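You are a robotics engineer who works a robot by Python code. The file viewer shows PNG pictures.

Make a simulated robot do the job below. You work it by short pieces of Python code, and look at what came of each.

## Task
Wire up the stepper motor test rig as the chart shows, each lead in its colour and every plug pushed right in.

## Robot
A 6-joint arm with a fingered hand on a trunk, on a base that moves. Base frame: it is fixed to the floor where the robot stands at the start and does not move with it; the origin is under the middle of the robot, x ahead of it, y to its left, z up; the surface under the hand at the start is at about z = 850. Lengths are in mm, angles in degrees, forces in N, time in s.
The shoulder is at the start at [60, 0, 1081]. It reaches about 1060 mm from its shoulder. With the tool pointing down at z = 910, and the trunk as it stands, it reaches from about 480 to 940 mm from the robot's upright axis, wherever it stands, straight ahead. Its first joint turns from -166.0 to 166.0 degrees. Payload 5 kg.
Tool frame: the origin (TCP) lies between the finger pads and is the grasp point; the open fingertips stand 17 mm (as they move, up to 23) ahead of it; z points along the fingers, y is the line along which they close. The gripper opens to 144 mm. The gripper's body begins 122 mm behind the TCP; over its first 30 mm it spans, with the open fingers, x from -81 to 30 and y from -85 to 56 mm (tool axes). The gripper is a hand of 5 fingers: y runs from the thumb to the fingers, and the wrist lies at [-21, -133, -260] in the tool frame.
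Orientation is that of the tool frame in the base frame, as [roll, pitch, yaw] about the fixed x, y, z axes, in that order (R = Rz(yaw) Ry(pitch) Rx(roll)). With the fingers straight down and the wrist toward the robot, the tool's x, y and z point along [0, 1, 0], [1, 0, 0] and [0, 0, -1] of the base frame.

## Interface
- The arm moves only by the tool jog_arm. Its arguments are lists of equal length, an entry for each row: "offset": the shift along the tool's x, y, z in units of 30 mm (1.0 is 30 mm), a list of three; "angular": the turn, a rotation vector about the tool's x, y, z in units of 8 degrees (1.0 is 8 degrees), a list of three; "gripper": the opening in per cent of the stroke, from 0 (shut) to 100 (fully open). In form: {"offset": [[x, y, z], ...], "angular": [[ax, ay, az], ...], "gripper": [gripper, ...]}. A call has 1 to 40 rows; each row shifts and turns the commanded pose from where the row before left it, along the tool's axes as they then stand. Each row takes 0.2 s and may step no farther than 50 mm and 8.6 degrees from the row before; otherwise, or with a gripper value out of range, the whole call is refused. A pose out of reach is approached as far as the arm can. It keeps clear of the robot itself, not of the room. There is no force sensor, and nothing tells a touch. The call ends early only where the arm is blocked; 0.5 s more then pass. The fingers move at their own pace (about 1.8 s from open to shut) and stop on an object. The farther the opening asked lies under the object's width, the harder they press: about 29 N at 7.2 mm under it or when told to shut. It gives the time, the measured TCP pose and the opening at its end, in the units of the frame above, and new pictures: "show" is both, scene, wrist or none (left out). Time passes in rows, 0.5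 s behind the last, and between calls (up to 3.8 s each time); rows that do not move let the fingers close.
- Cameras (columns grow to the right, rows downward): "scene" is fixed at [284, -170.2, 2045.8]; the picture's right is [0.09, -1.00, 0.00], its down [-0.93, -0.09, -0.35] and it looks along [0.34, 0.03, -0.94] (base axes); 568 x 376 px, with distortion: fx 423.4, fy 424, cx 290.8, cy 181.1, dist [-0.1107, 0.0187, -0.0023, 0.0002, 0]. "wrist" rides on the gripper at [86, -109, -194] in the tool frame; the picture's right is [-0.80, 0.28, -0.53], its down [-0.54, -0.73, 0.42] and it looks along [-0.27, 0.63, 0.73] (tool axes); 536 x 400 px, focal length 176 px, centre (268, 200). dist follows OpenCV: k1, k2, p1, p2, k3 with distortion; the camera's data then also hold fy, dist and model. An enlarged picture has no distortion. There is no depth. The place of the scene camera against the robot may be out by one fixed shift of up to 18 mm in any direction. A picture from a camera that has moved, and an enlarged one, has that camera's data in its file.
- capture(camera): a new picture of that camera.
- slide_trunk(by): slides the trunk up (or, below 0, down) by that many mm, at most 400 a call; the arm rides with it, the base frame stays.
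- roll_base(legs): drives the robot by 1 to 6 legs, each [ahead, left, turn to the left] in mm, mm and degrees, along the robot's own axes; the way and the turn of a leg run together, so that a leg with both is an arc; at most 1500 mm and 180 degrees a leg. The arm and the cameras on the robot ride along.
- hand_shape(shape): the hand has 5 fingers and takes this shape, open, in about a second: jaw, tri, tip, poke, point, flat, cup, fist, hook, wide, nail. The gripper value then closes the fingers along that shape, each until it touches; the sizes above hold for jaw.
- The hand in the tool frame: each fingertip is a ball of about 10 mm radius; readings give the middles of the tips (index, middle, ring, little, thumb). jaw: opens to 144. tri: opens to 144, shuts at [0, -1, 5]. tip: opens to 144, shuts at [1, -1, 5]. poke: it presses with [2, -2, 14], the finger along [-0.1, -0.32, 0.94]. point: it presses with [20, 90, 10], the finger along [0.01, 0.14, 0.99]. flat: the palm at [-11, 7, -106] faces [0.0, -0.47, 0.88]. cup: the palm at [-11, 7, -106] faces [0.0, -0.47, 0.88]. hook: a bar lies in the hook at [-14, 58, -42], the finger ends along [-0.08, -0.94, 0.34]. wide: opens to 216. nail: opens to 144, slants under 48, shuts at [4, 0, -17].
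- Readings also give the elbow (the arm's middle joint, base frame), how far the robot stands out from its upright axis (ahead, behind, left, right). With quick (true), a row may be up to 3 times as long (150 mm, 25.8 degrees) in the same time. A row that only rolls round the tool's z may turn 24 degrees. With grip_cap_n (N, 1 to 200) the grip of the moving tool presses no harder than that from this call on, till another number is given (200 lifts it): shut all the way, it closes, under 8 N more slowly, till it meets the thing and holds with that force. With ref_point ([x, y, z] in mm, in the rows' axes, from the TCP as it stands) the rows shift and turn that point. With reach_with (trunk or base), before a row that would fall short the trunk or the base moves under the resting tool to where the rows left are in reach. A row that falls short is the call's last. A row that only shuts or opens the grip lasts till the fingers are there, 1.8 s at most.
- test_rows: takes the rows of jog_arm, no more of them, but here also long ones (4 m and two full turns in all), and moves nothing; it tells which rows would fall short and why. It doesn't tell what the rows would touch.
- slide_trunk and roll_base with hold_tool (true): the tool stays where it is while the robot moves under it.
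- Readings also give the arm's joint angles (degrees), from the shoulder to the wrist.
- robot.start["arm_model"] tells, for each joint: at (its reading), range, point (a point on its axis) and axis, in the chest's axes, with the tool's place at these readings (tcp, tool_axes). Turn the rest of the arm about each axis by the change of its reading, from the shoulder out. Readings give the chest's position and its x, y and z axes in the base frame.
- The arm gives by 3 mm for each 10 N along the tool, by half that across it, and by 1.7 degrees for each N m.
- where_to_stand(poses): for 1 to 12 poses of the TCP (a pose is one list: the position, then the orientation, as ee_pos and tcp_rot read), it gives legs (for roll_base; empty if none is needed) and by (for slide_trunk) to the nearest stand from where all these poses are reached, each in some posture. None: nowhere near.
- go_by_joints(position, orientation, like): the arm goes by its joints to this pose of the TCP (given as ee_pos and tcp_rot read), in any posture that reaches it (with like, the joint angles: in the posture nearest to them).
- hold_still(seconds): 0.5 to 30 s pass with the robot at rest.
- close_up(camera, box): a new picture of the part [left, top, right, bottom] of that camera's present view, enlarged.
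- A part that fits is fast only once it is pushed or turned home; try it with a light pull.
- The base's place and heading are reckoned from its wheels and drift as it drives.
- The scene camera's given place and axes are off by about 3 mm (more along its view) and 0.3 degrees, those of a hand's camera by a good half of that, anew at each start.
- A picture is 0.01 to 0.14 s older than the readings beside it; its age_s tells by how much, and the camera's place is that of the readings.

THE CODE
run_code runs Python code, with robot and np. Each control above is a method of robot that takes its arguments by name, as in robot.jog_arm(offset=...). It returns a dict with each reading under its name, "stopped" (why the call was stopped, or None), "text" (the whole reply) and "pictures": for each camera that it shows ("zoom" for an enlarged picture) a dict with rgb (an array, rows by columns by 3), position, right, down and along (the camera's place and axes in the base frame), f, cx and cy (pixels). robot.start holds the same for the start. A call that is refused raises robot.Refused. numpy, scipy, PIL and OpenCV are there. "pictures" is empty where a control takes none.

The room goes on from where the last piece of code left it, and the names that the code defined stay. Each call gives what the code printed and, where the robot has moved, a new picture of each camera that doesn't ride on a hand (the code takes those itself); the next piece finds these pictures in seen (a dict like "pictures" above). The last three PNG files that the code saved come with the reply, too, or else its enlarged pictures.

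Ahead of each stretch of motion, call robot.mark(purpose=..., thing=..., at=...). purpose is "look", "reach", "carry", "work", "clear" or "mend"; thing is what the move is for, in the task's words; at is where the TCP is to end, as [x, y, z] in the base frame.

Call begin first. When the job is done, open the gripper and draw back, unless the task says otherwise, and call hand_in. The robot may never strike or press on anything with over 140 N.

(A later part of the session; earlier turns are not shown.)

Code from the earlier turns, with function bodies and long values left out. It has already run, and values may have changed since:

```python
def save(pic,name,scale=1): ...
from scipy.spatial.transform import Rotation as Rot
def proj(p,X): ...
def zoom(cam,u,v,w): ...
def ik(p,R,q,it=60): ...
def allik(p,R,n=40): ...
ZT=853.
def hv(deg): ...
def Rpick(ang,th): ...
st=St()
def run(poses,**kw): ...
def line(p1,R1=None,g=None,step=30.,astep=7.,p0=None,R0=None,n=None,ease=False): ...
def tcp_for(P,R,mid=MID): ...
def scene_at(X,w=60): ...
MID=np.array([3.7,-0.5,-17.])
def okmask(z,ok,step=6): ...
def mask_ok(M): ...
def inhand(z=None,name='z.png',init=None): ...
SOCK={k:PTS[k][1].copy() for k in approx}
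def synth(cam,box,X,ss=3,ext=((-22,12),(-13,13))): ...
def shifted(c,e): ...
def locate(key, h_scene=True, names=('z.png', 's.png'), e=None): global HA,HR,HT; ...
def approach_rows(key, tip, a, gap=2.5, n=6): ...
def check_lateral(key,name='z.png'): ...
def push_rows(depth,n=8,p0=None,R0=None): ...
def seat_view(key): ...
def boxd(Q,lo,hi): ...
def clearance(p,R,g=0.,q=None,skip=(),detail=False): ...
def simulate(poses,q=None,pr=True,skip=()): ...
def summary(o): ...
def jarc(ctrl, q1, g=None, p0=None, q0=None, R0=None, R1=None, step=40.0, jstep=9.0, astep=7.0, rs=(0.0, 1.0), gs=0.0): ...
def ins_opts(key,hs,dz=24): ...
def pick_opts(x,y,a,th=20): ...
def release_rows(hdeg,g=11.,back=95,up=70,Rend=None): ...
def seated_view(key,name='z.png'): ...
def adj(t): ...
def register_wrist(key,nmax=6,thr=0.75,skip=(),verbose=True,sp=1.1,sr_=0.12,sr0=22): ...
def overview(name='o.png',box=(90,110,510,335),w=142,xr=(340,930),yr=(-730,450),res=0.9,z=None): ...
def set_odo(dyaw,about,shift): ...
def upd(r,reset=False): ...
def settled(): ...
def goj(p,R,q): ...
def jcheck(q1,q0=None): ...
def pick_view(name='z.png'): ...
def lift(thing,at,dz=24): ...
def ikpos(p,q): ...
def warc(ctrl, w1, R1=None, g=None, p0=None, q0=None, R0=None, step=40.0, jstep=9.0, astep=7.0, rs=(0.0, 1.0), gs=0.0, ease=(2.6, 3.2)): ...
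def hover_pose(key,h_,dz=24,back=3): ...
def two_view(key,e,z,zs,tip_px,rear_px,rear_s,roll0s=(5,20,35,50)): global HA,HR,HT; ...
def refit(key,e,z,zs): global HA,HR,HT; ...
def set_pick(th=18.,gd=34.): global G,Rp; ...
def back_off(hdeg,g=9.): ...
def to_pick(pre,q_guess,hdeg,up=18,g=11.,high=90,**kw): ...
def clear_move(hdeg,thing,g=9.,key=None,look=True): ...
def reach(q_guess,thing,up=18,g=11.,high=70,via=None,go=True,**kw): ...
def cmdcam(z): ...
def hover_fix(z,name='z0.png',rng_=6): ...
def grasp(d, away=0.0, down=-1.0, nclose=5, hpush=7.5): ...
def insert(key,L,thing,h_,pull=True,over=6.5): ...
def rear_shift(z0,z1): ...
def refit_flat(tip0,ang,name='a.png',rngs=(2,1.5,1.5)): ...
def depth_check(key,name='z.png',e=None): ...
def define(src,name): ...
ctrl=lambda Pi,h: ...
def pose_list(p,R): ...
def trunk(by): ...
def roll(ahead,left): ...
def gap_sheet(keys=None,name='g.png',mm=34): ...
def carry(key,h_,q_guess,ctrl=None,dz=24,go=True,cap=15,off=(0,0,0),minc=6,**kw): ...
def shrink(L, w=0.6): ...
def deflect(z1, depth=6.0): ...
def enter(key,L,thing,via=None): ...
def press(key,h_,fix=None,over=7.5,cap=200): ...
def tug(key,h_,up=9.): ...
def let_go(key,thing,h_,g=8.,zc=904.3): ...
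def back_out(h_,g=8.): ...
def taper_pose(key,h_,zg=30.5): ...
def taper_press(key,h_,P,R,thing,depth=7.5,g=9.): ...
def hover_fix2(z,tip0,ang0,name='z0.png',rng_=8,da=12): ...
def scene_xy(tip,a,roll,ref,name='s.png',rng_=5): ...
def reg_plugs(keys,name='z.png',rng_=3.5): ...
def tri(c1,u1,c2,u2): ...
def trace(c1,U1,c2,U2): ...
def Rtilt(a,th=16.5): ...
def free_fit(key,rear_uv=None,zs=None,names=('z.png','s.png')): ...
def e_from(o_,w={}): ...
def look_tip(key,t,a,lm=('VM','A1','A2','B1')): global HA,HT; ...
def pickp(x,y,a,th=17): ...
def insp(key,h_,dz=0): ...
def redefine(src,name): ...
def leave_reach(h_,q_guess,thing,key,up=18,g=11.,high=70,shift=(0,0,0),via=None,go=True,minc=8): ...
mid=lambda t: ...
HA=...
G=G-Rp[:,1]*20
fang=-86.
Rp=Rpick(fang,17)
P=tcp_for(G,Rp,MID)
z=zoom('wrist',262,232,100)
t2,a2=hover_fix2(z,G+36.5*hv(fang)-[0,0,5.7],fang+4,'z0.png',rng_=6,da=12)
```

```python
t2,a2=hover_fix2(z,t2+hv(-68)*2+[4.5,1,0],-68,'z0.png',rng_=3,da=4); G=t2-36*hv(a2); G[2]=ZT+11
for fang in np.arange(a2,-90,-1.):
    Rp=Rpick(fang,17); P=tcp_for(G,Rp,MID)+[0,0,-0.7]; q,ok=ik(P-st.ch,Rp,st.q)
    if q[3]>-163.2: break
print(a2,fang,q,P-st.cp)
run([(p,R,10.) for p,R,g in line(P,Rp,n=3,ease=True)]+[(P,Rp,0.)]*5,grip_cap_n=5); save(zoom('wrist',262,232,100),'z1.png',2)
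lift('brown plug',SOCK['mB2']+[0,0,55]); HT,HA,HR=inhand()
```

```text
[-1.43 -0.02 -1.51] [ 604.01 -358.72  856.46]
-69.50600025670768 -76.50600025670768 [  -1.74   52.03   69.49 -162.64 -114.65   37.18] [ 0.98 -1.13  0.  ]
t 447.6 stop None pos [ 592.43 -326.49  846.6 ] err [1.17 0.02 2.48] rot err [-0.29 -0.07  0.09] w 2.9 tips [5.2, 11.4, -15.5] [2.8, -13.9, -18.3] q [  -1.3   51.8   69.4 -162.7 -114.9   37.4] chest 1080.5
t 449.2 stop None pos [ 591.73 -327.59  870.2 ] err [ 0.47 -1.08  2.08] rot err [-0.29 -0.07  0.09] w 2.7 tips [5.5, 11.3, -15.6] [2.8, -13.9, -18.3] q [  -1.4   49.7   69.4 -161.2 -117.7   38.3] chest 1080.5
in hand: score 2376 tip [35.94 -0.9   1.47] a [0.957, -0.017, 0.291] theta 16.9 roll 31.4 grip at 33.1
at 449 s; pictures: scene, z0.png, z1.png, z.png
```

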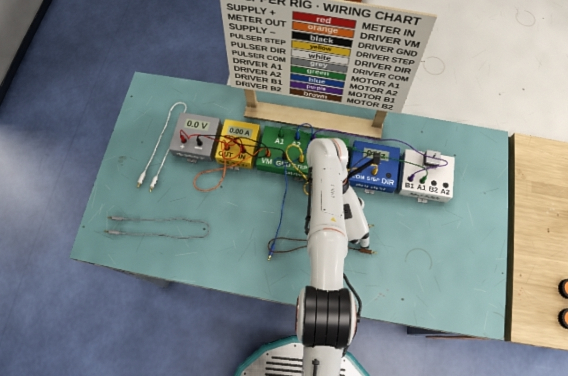

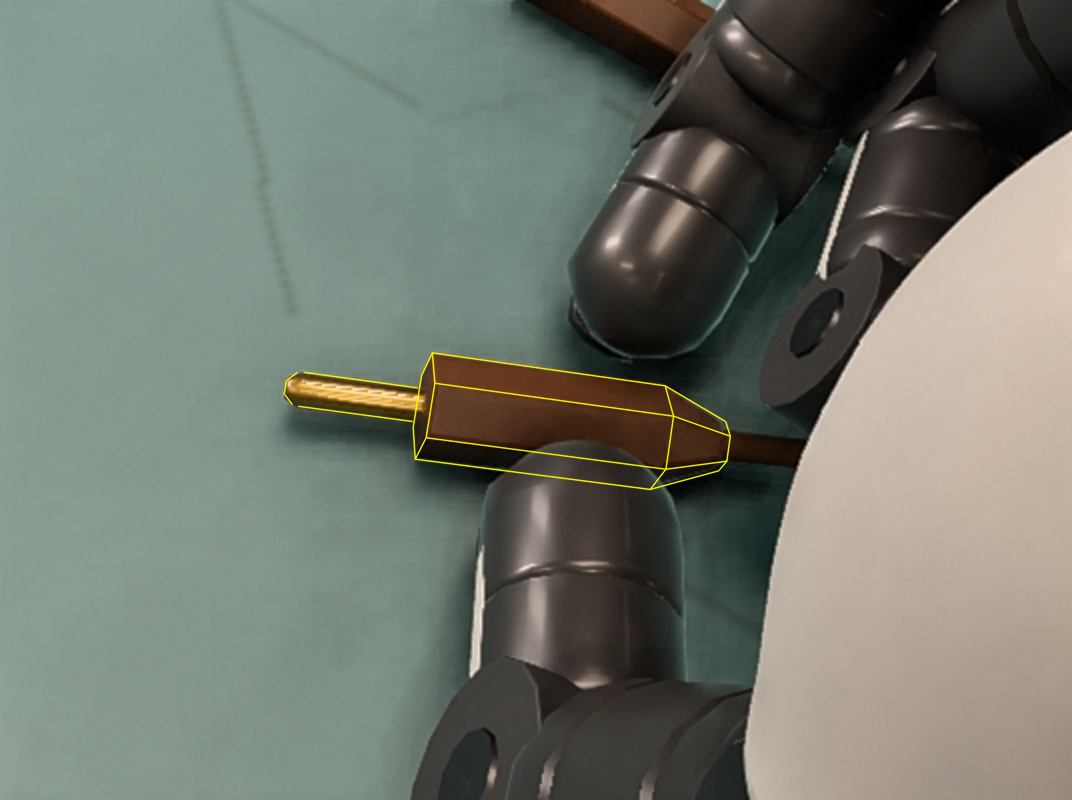

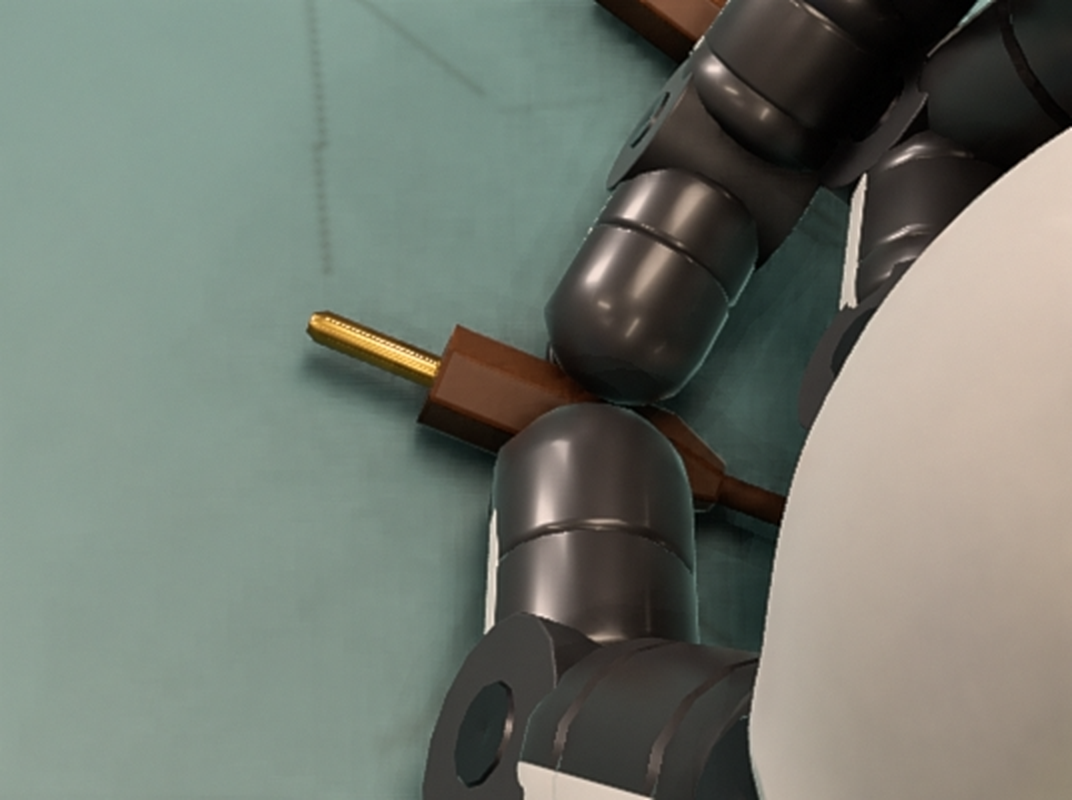

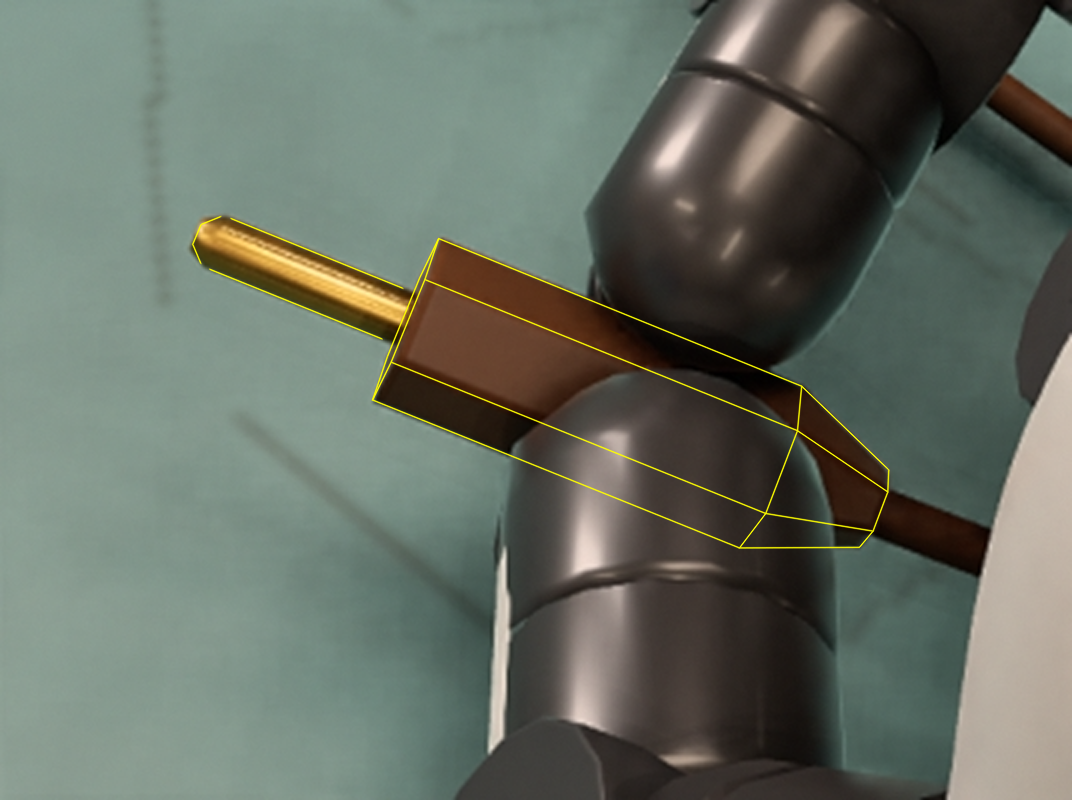

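```python
for h_ in (5,10,15,20,25):
    Pi,Ri=hover_pose('mB2',h_); P_=Pi+hv(h_)*3+[0,0,-41]; q=ik(P_-st.ch,Ri,[43,61,62,-69,-102,8])[0]; print(h_,np.round(q),clearance(P_,Ri,0,q,detail=True),clearance(P_+[0,0,16],Ri,8,q,detail=True))
```

```text
5 [ 43.  59.  69. -70. -95.   4.] {'bench': (np.float64(21.5), 24), 'boxes': (np.float64(7.7), 1), 'mA1': (np.float64(5.7), 7)} {'boxes': (np.float64(23.6), 1), 'mA1': (np.float64(5.9), 7)}
10 [  43.   63.   61.  -70. -102.    9.] {'bench': (np.float64(21.5), 24), 'boxes': (np.float64(7.7), 1), 'mA1': (np.float64(8.6), 7)} {'boxes': (np.float64(23.6), 1), 'mA1': (np.float64(8.9), 7)}
15 [  44.   68.   52.  -70. -109.   16.] {'bench': (np.float64(21.5), 24), 'boxes': (np.float64(7.7), 1), 'mA1': (np.float64(11.5), 7)} {'boxes': (np.float64(23.6), 1), 'mA1': (np.float64(10.5), 6)}
20 [  44.   74.   40.  -67. -117.   25.] {'bench': (np.float64(21.5), 24), 'boxes': (np.float64(7.7), 1), 'mA1': (np.float64(14.4), 7)} {'boxes': (np.float64(23.6), 1), 'mA1': (np.float64(11.9), 6)}
25 [  43.   89.   12.  -59. -130.   44.] {'bench': (np.float64(21.5), 24), 'boxes': (np.float64(7.7), 1), 'mA1': (np.float64(15.8), 6)} {'boxes': (np.float64(23.6), 1), 'mA1': (np.float64(13.2), 6)}
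at 449 s; pictures: none, as the robot has not moved
```

```python
if carry('mB2',10,[43,61,62,-69,-102,8],ctrl=lambda Pi,h:[st.cp+[0,-20,95],Pi-h*110+[0,-10,50]],off=(0,-2,0)):
    LW,LB=locate('mB2'); o_=reg_plugs(['mA1','mB1','PSTEP'],'z1.png'); print(e_from(o_)); save(zoom('wrist',250,235,160),'w.png',2)
```

```text
seated: {'bench': (np.float64(21.5), 24), 'boxes': (np.float64(7.6), 1), 'mA1': (np.float64(8.7), 6)} [  44.   62.   62.  -70. -102.    9.]
{'ok': True, 'n': 22, 'maxstep': np.float64(5.9), 'travel': 98, 'sv': 55, 'clr': [(35, 'bench'), (61, 'bench'), (79, 'bench'), (92, 'bench'), (98, 'boxes'), (101, 'boxes'), (99, 'mA1'), (97, 'mA1'), (89, 'boxes'), (70, 'mA1'), (33, 'mA1')], 'q': array([  44.,   59.,   62.,  -70., -103.,   13.])}
t 454.8 stop None pos [ 742.36 -528.22  961.5 ] err [-0.05 -0.43  1.59] rot err [-0.2   0.02  0.27] w 1.6 tips [5.5, 11.3, -15.6] [3.6, -13.0, -17.2] q [  44.1   58.    62.9  -70.3 -102.7   12.4] chest 1080.4
register [('mB2', 0.98), ('mA2', 0.98), ('PDIR', 0.92), ('PCOM', 0.69), ('COM', 0.96), ('B2', 0.66)] e [-0.13 -0.01 -0.66 -0.16 -0.01  0.06] sd [0.64 0.2  0.38] max res 0.03
in hand: score 2204 tip [36.16 -0.73  1.07] a [0.958, -0.012, 0.285] theta 16.6 roll 32.9 grip at 33.2
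wrist only: tip-socket [-4.44 -1.13 26.52] axis [-0.009, 0.003, -1.0]
scene: depth shift -1.2 score 599 median 168
both: tip-socket [-5.66 -2.13 26.32] axis [-0.013, -0.001, -1.0] tool [36.75 -1.5  -0.2 ]
true tool - commanded [-0.96  1.37  2.6 ] [-0.06  0.1   0.2 ]
mA1 n [-0.69  0.72  0.  ] seen off: side -0.27 up -0.09 score 4321
mB1 n [-0.75  0.66  0.  ] seen off: side -0.13 up -0.26 score 3734
PSTEP n [-0.85  0.53  0.  ] seen off: side -0.06 up -0.16 score 3049
[0.17 0.45 0.16 0.   0.   0.  ]
at 455 s; pictures: scene, s.png, z1.png, w.png
```

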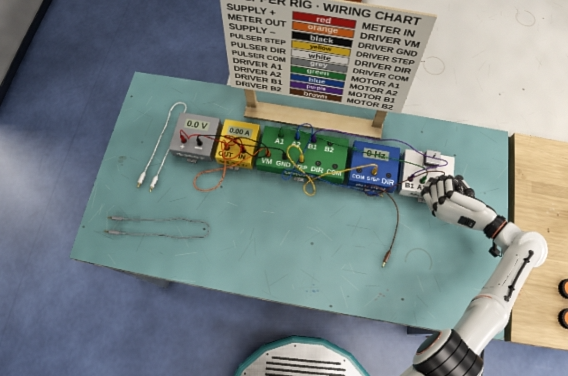

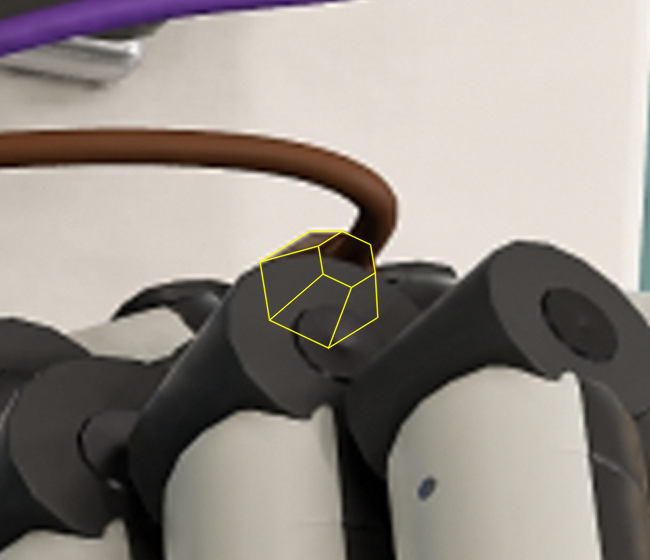

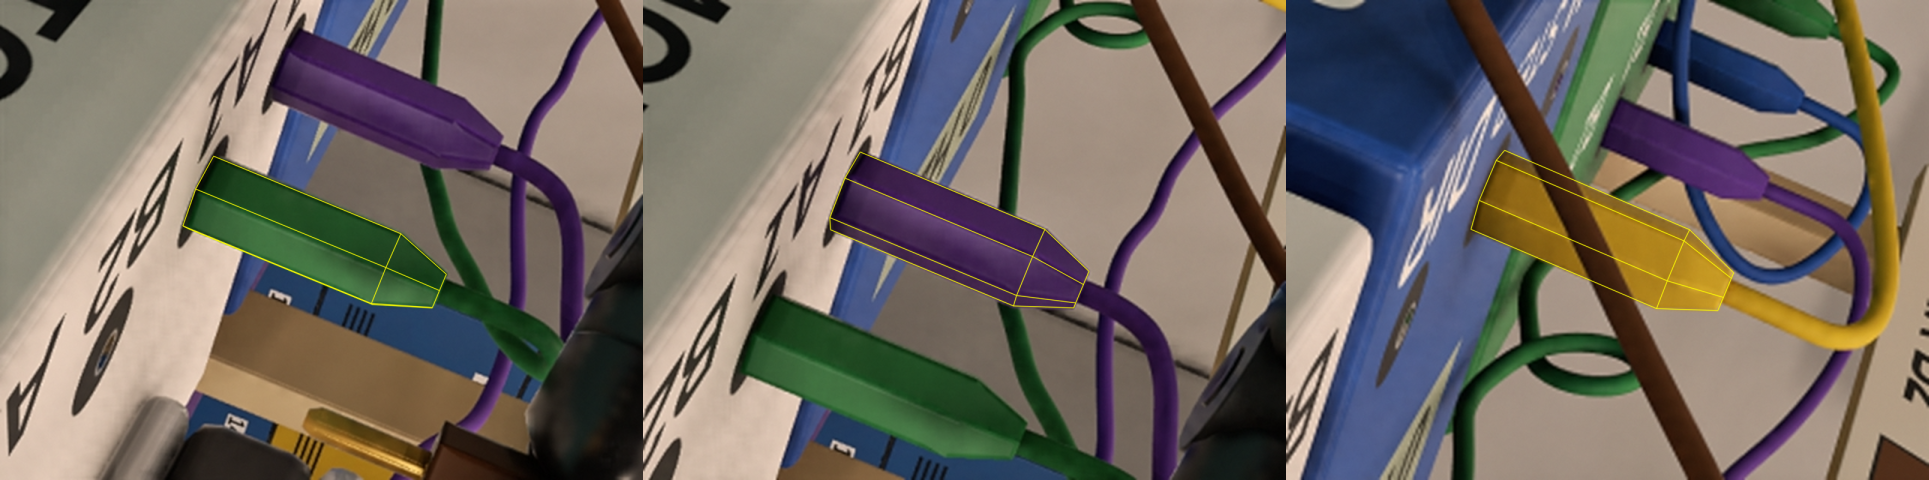

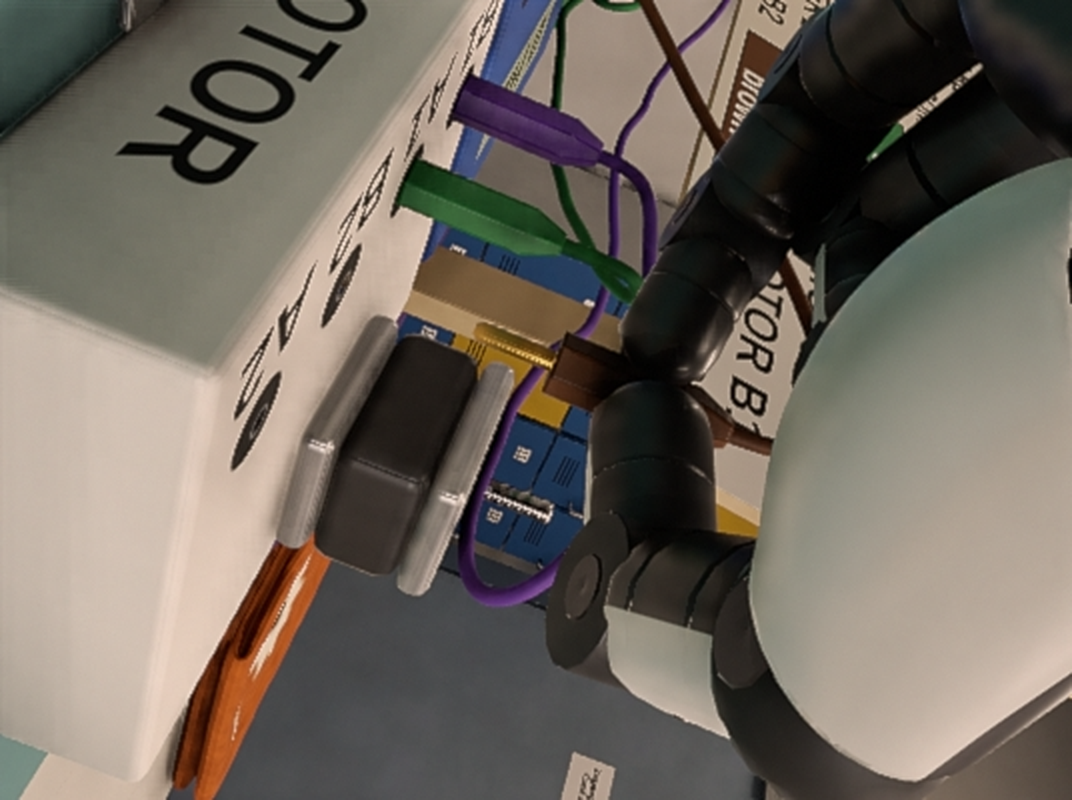

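```python
LS=shrink(((LW[0]+LB[0])/2,LW[1])); print(LS[0]-SOCK['mB2'])
ok=enter('mB2',LS,'brown plug'); print(ok)
if ok: press('mB2',10)
ts=overview('o.png',box=(250,120,470,290),xr=(440,920),yr=(-620,-20),res=0.5)
```

```text
depth off nominal 0.79; depth off nominal 0.36; 
[-5.43 -1.93 26.44]
t 457.3 stop None pos [ 747.95 -525.2   931.  ] err [0.62 0.72 3.87] rot err [-0.19  0.05  0.16] w 1.6 tips [5.5, 11.3, -15.6] [3.6, -13.0, -17.2] q [  43.8   61.8   61.2  -69.5 -102.2    9.6] chest 1080.4
settled [ 750.12 -524.74  932.15] err [2.79 1.19 5.02] rot err [-0.05  0.03  0.32]
hand lag 1.2 plug shift 0.25 -> pin in by 5.1 | give tip,rear,axial [-0.81  0.34  0.32] fix [-0.5   0.64  0.  ]
True
t 458.8 stop None pos [ 747.65 -526.6   917.7 ] err [ 1.31 -1.23  7.57] rot err [-0.23 -0.06  0.27] w 0.5 tips [5.5, 11.3, -15.6] [1.8, -13.3, -17.8] q [  43.8   63.1   60.8  -69.5 -101.9    8.4] chest 1080.4
camera height corrected by 1.35
camera [ 562.43 -666.19  889.11] px/mm at plug 14.3
at 459 s; pictures: scene, z1.png, z2.png, o.png
```

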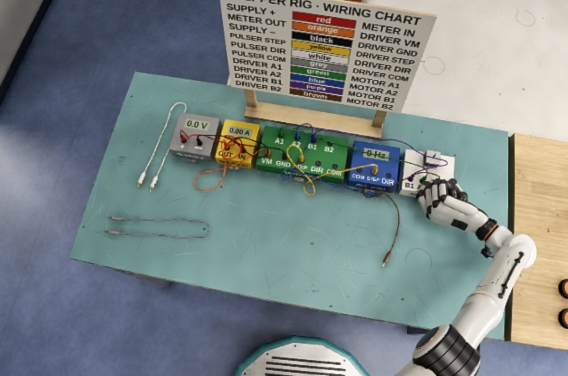

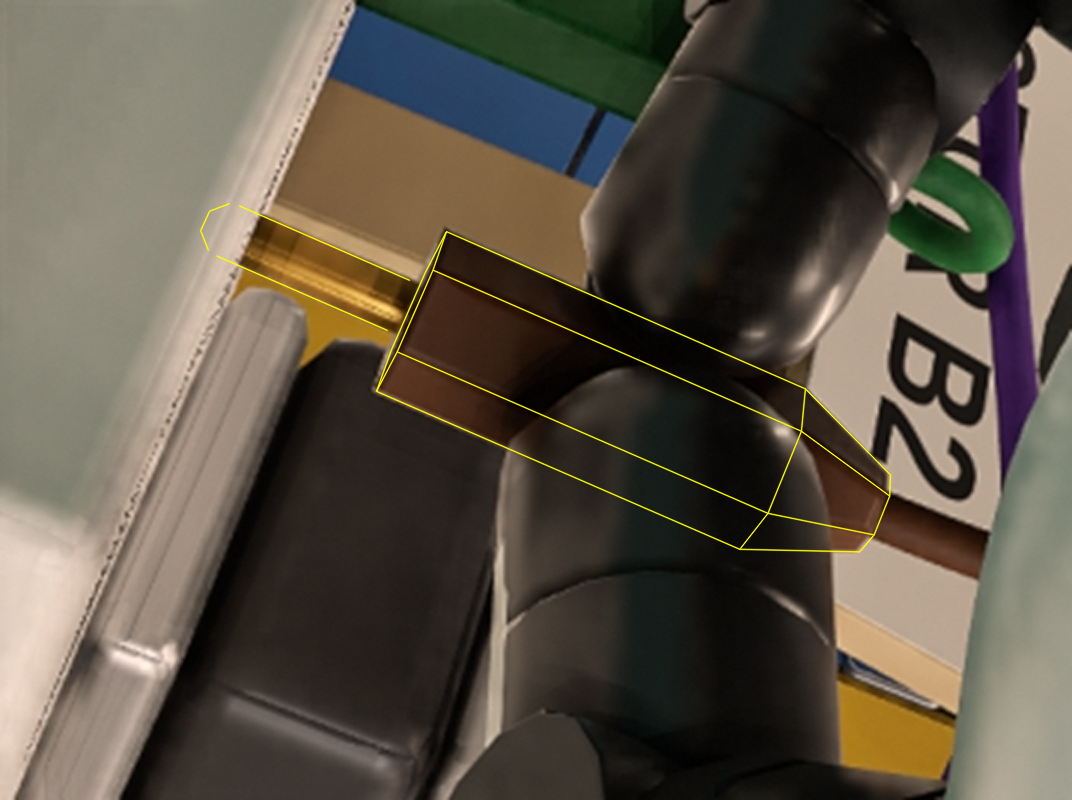

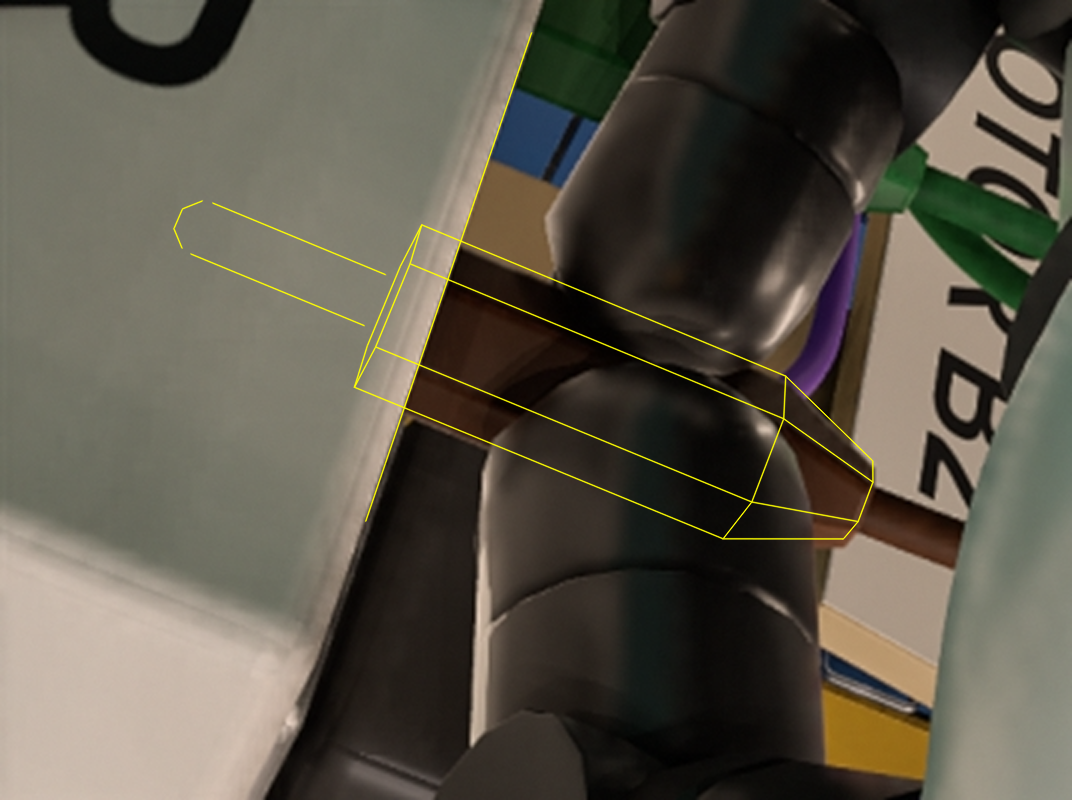

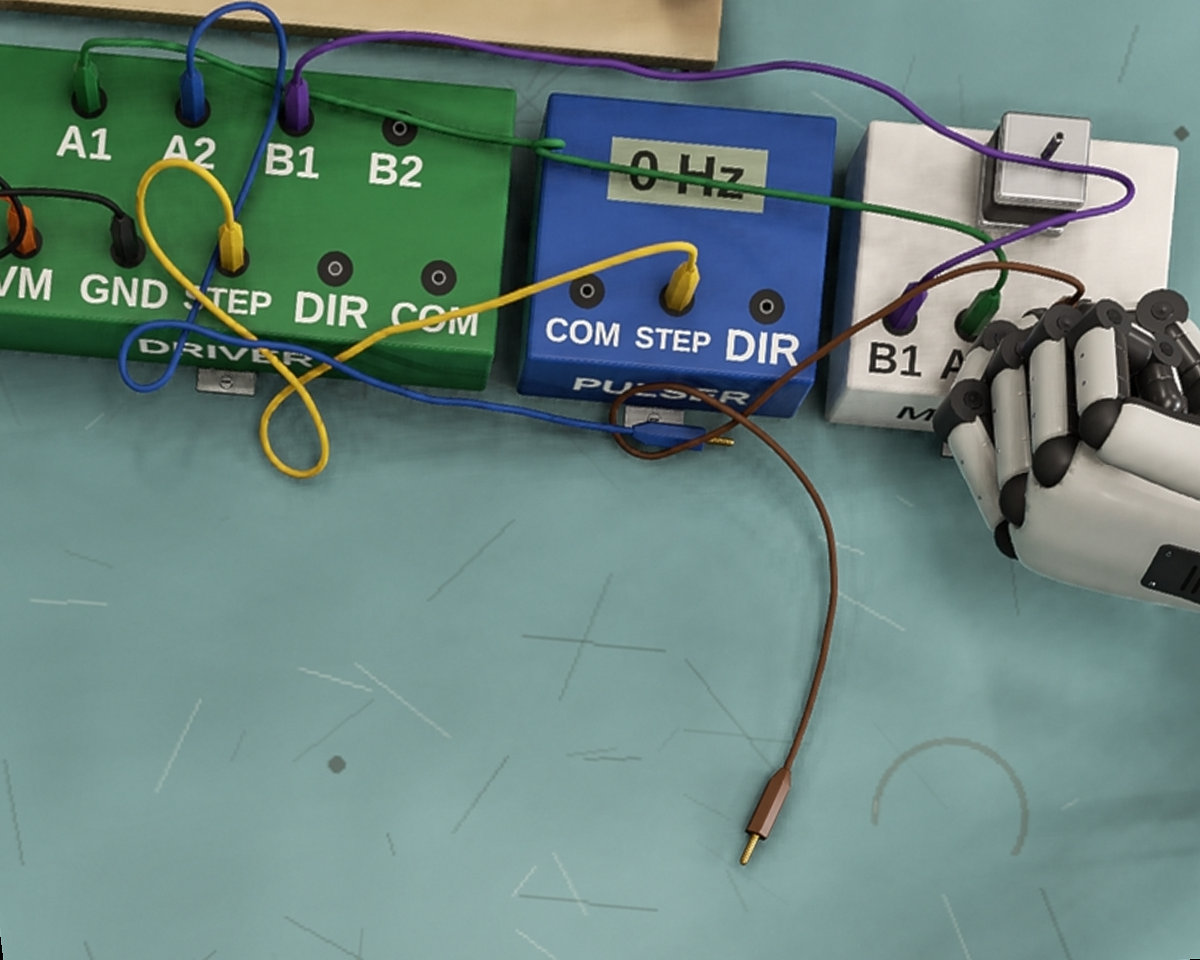

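```python
tug('mB2',10,up=10); let_go('mB2','brown plug',10); save(scene_at([705,-345,865],55),'s.png',2)
w=robot.capture(camera='wrist')['pictures']['wrist']; uv=proj(adj(w),np.array([705,-345,865.])); print(uv); save(zoom('wrist',*uv,80),'w.png',2)
```

```text
t 460.1 stop None pos [ 748.15 -524.5   923.3 ] err [1.41 0.81 3.17] rot err [-0.13  0.06  0.16] w 2.3 tips [5.5, 11.3, -15.6] [4.1, -13.8, -18.1] q [  43.8   62.4   61.3  -69.5 -102.     8.7] chest 1080.3
camera height corrected by 1.05
camera [ 562.43 -666.99  894.01] px/mm at plug 14.3
t 462.2 stop None pos [ 748.25 -525.4   933.5 ] err [ 1.52 -0.09  3.69] rot err [-0.19  0.05  0.16] w 12.4 tips [4.1, 17.0, -16.4] [3.1, -16.8, -18.1] q [  43.7   61.4   61.6  -69.6 -102.1    9.5] chest 1080.4
camera z 903.4204924883338
[260.37 137.44]
at 462 s; pictures: scene, g.png, s.png, w.png
```

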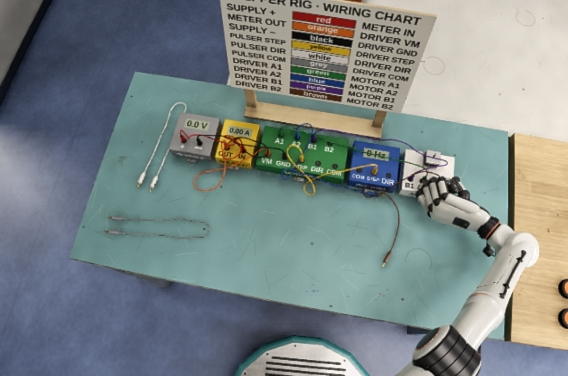

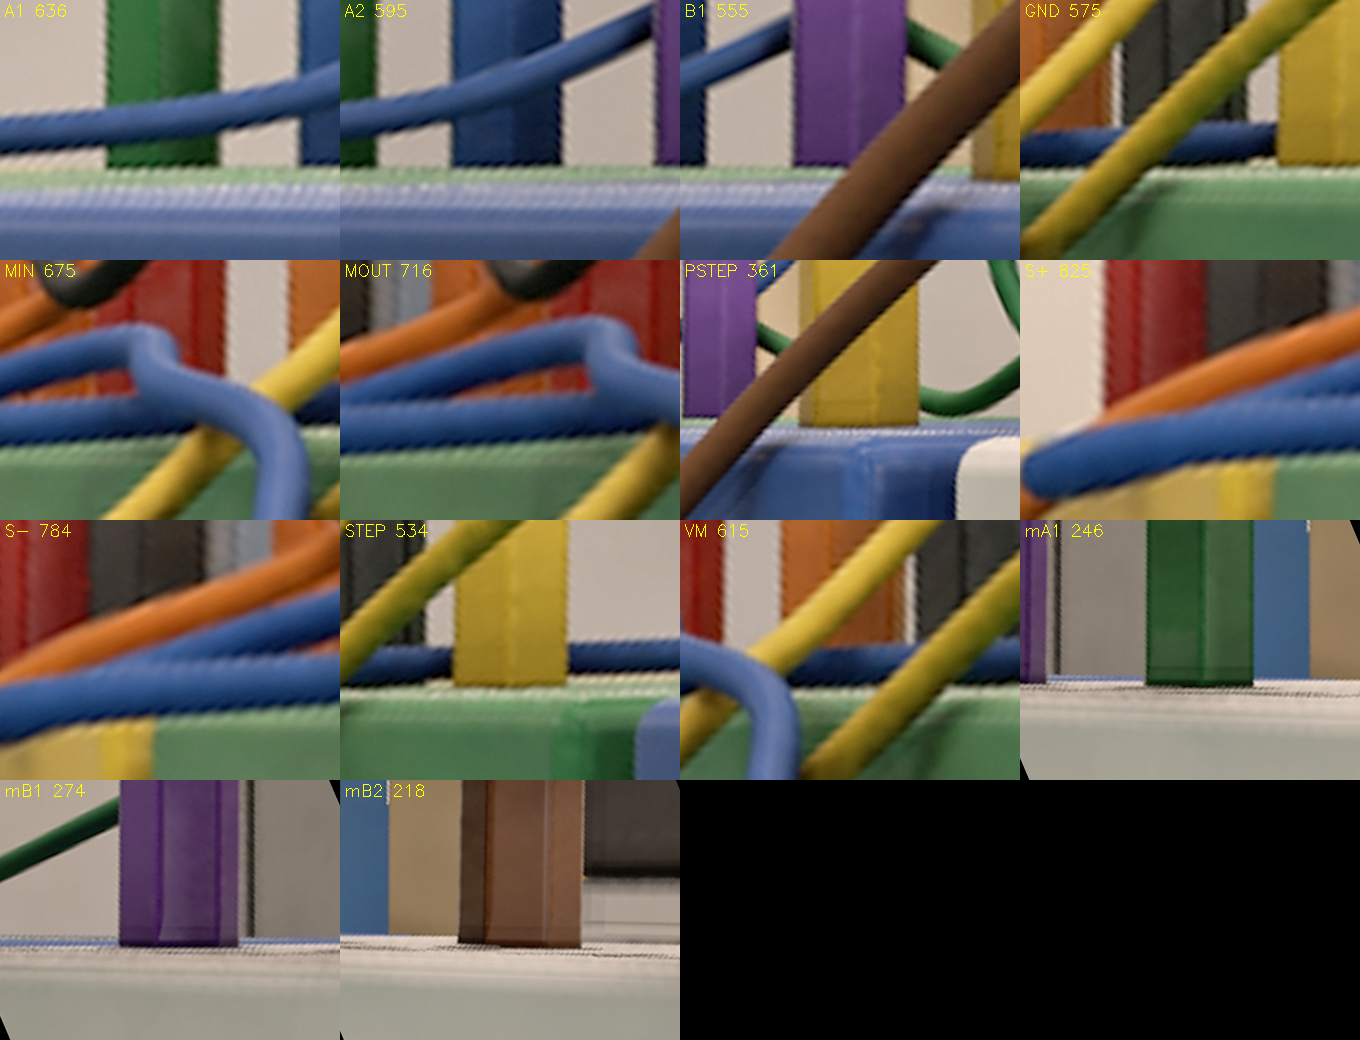

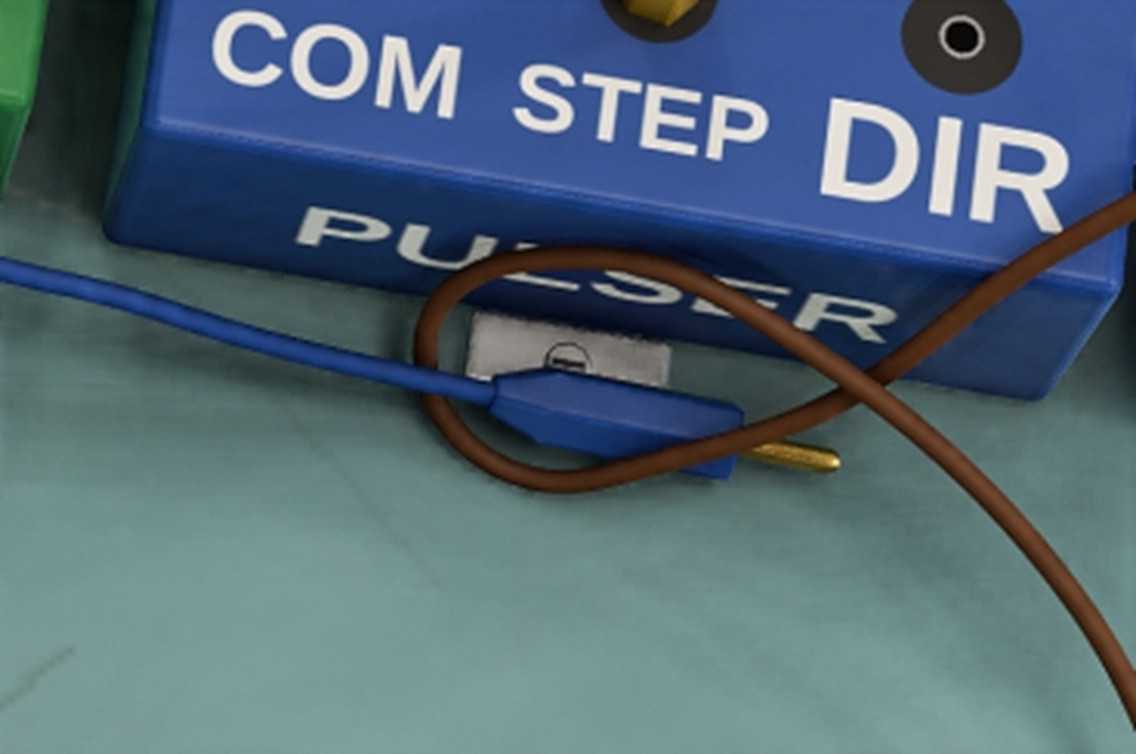

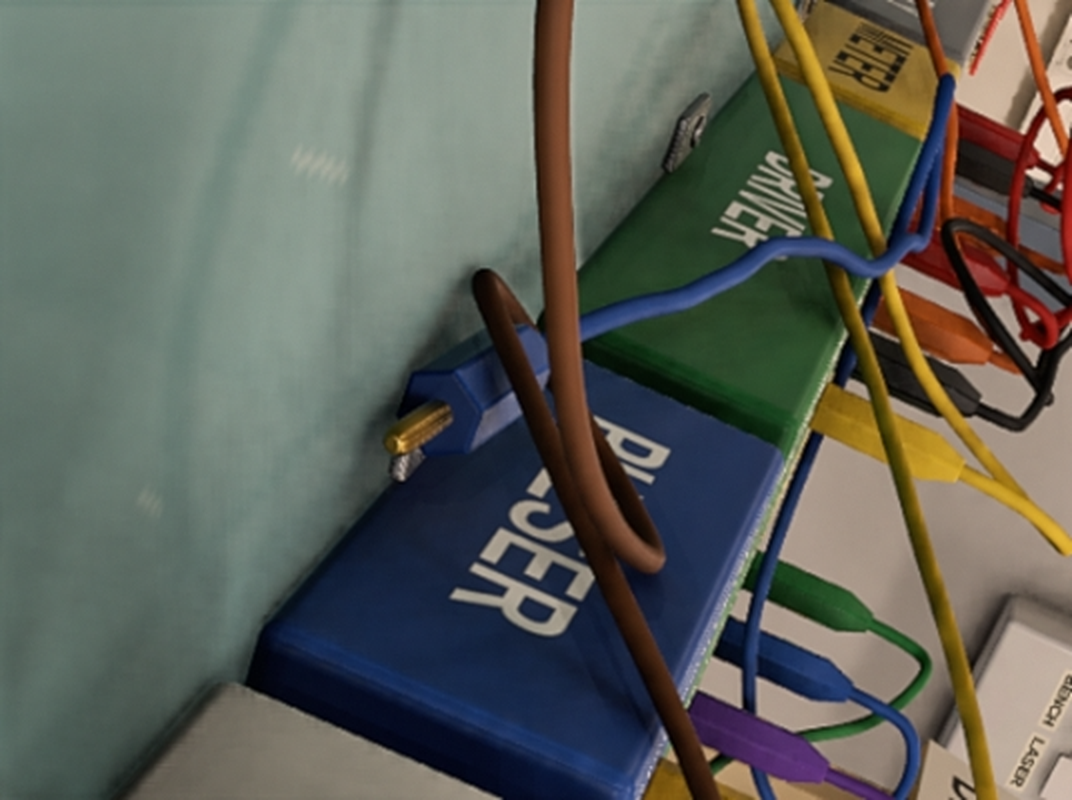

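```python
o_=reg_plugs(['mB2','mA1','mB1','PSTEP'],'z1.png'); e=e_from(o_); print(e)
zs=scene_at([725,-215,890],100); cs=adj(zs); save(zs,'s.png',2)
w=robot.capture(camera='wrist')['pictures']['wrist']; uv=proj(adj(w),np.array([715,-215,890.])); zw=zoom('wrist',*uv,56); cw=shifted(adj(zw),e); save(zw,'w.png',2)
for a_ in range(-180,180,30):
    p,R=pickp(580,-150,a_); print(a_,[np.round(q).astype(int).tolist() for q in allik(p-st.ch,R,14)])
```

```text
mB2 n [-0.62  0.78  0.  ] seen off: side -1.16 up -0.86 score 2453
mA1 n [-0.7   0.71  0.  ] seen off: side -0.97 up -0.79 score 2792
mB1 n [-0.76  0.65  0.  ] seen off: side -0.85 up -0.75 score 3004
PSTEP n [-0.86  0.51  0.  ] seen off: side -0.87 up -0.74 score 3156
[-0.33  1.07  0.77  0.    0.    0.  ]
-180 [[5, 49, 76, 8, 94, -132], [5, 49, 76, -115, -94, 104]]
-150 [[-1, 58, 59, -116, -118, 101], [-1, 58, 59, -15, 118, -158]]
-120 [[-7, 62, 51, -120, -134, 92]]
-90 [[-14, 59, 57, -52, 131, 153], [-14, 59, 57, -137, -131, 68]]
-60 [[-20, 50, 73, -57, 113, 144], [-20, 50, 73, -163, -113, 38]]
-30 [[-24, 40, 92, -61, 90, 139]]
0 [[-24, 29, 110, 147, -66, -7], [-24, 29, 110, -69, 66, 137]]
30 [[-19, 21, 124, 117, -40, -22], [-19, 21, 124, -84, 40, 137]]
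60 [[-8, 17, 130, 67, -14, -19], [-8, 17, 130, -120, 14, 154]]
90 [[3, 20, 125, 96, 18, -97], [3, 20, 125, -75, -18, 92]]
120 [[9, 28, 112, 55, 44, -98], [9, 28, 112, -102, -44, 104]]
150 [[9, 38, 94, 30, 69, -113], [9, 38, 94, -112, -69, 105]]
at 462 s; pictures: s.png, w.png
```

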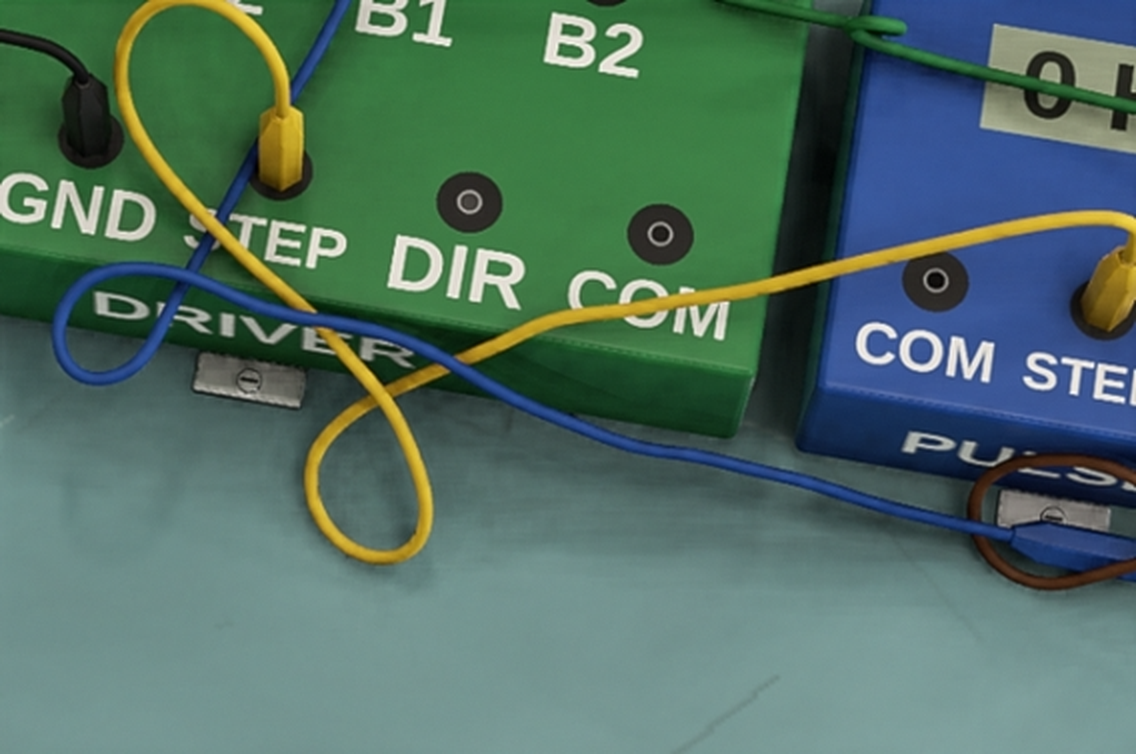

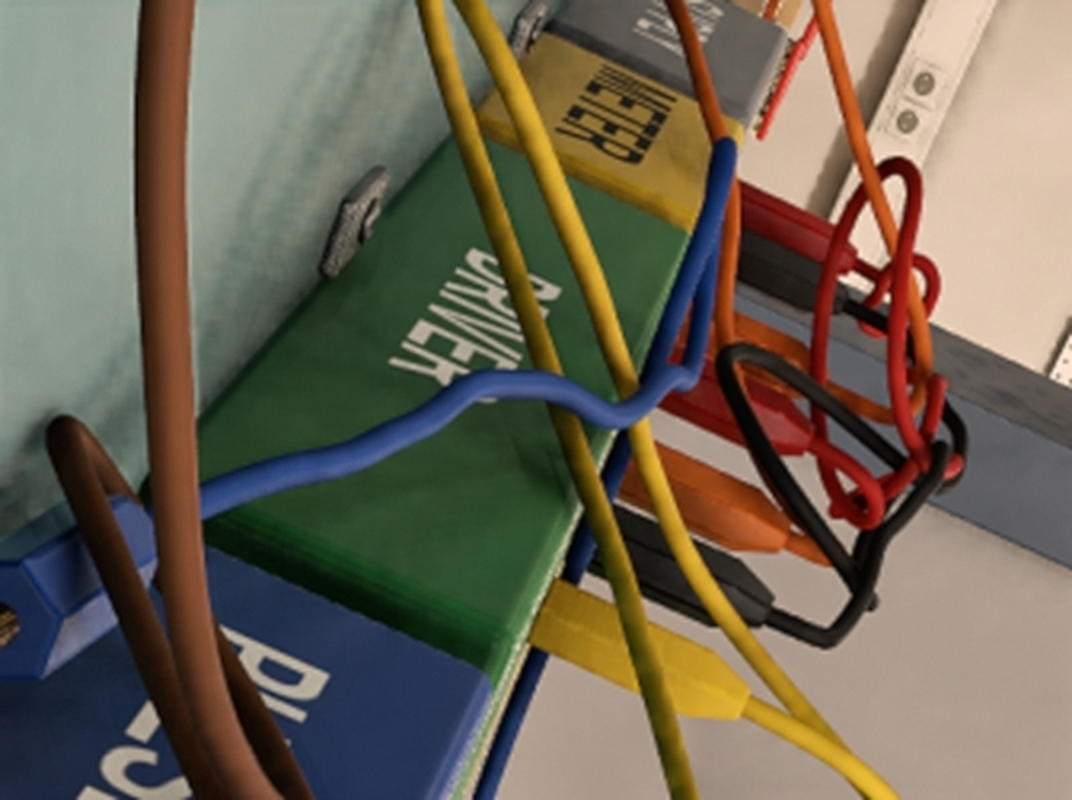

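```python
print('blue'); trace(cs,np.array([(950,520),(860,505),(780,475),(700,457),(630,443),(560,420),(500,392),(440,357),(380,333),(310,320),(240,297),(160,272),(75,290),(90,377)])/2,cw,np.array([(160,520),(210,500),(280,472),(350,457),(420,425),(470,390),(520,383),(565,395),(605,415),(640,405),(670,378),(690,378),(703,300),(712,230),(727,145)])/2)
print('yellow'); trace(cs,np.array([(900,255),(760,288),(650,305),(550,320),(460,362),(390,392),(315,460)])/2,cw,np.array([(425,0),(470,140),(520,280),(560,400),(600,520),(640,640),(680,790)])/2)
```

```text
blue
[475. 260.] [[704.0, -319.0, 865.0]]
[430.  252.5] [[702.0, -294.0, 877.0]]
[390.  237.5] [[708.0, -273.0, 876.0]]
[350.  228.5] [[709.0, -252.0, 881.0], [701.0, -250.0, 900.0]]
[315.  221.5] [[711.0, -233.0, 883.0], [706.0, -232.0, 895.0], [703.0, -232.0, 904.0]]
[280. 210.] [[713.0, -214.0, 888.0], [713.0, -214.0, 888.0], [707.0, -214.0, 905.0]]
[250. 196.] [[722.0, -199.0, 882.0], [718.0, -198.0, 893.0], [714.0, -198.0, 904.0]]
[220.  178.5] [[731.0, -183.0, 878.0], [723.0, -182.0, 899.0]]
[190.  166.5] [[737.0, -166.0, 877.0], [729.0, -166.0, 899.0]]
[155. 160.] [[736.0, -148.0, 885.0], [735.0, -148.0, 887.0], [728.0, -148.0, 905.0]]
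[120.  148.5] [[741.0, -129.0, 885.0], [733.0, -130.0, 905.0]]
[ 80. 136.] [[736.0, -109.0, 909.0]]
[ 37.5 145. ] [[731.0, -87.0, 906.0]]
[ 45.  188.5] [[709.0, -93.0, 900.0]]
yellow
[450.  127.5] []
[380. 144.] []
[325.  152.5] [[735.0, -234.0, 919.0]]
[275. 160.] [[732.0, -209.0, 909.0]]
[230. 181.] [[724.0, -187.0, 895.0]]
[195. 196.] [[718.0, -170.0, 884.0]]
[157.5 230. ] [[705.0, -152.0, 865.0]]
at 462 s; pictures: none, as the robot has not moved
```

```python
def Rring(yaw,roll,th=0.):
    R=Rpick(yaw,th); return Rot.from_rotvec(hv(yaw)*np.radians(roll)).as_matrix()@R
CP=np.array([711.,-230,884]); GR=np.array([4.5,-0.6,-10.])
for yaw,roll,th in ((85,-45,0),(100,-45,0),(115,-45,0),(100,-38,0),(100,-45,15),(115,-40,15)):
    R=Rring(yaw,roll,th); p=CP-R@GR; qs=allik(p-st.ch,R,24)
    print(yaw,roll,th,'z',R[:,2].round(2),[np.round(q).astype(int).tolist() for q in qs],clearance(p,R,11,qs[0] if qs else None,detail=True))
```

```text
85 -45 0 z [ 0.7  -0.06 -0.71] [[1, 37, 124, 164, 74, 158], [1, 37, 124, 25, -74, 19]] {'bench': (np.float64(-1.9), 1), 'boxes': (np.float64(-2.8), 6)}
100 -45 0 z [ 0.7   0.12 -0.71] [[10, 38, 121, 137, 74, 168], [10, 38, 121, -2, -74, 29]] {'bench': (np.float64(-1.9), 1), 'boxes': (np.float64(-2.4), 6)}
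115 -45 0 z [ 0.64  0.3  -0.71] [[18, 41, 113, -27, -75, 40]] {'bench': (np.float64(-1.9), 1), 'boxes': (np.float64(-1.4), 6)}
100 -38 0 z [ 0.61  0.11 -0.79] [[10, 34, 120, -9, -60, 27]] {'bench': (np.float64(2.9), 1), 'boxes': (np.float64(-4.2), 6)}
100 -45 15 z [ 0.63  0.37 -0.68] [[17, 42, 114, -22, -77, 49]] {'bench': (np.float64(-2.2), 1), 'boxes': (np.float64(-2.8), 6)}
115 -40 15 z [ 0.45  0.5  -0.74] [[21, 45, 102, -48, -75, 64], [21, 45, 102, 90, 75, -158]] {'bench': (np.float64(1.1), 1), 'boxes': (np.float64(-3.3), 6), 'PSTEP': (np.float64(23.9), 18)}
at 462 s; pictures: none, as the robot has not moved
```

```python
GR=np.array([5.5,-1.2,-7.5])
for CP in ([708.,-273,877],[709.,-252,881],[711.,-233,883.5],[713.,-214,888],[716,-205,891]):
    for roll in (-40,-45,-50,-55):
        R=Rring(100,roll); p=np.array(CP)-R@GR; c=clearance(p,R,8,None,detail=True); print(CP,roll,c['bench'][0],c['boxes'][0],end=' | ')
    print()
for yaw in (100,110):
    R=Rring(yaw,-50); p=np.array([713.,-216,887.5])-R@GR; print([np.round(q).astype(int).tolist() for q in allik(p-st.ch,R,24)])
```

```text
[708.0, -273, 877] -40 -1.8 -2.0 | [708.0, -273, 877] -45 -5.1 -0.7 | [708.0, -273, 877] -50 -8.3 0.7 | [708.0, -273, 877] -55 -11.3 2.1 | 
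[709.0, -252, 881] -40 2.2 -1.2 | [709.0, -252, 881] -45 -1.1 0.2 | [709.0, -252, 881] -50 -4.3 1.6 | [709.0, -252, 881] -55 -7.3 3.0 | 
[711.0, -233, 883.5] -40 4.7 -1.5 | [711.0, -233, 883.5] -45 1.4 -0.2 | [711.0, -233, 883.5] -50 -1.8 1.2 | [711.0, -233, 883.5] -55 -4.8 2.6 | 
[713.0, -214, 888] -40 9.2 -1.4 | [713.0, -214, 888] -45 5.9 0.1 | [713.0, -214, 888] -50 2.7 1.5 | [713.0, -214, 888] -55 -0.3 2.9 | 
[716, -205, 891] -40 12.2 -1.7 | [716, -205, 891] -45 8.9 -0.3 | [716, -205, 891] -50 5.7 1.0 | [716, -205, 891] -55 2.7 2.3 | 
[[9, 40, 122, 3, -83, 30], [9, 40, 122, 136, 83, 163]]
[[14, 42, 117, -13, -83, 36], [14, 42, 117, 119, 83, 169]]
at 462 s; pictures: none, as the robot has not moved
```

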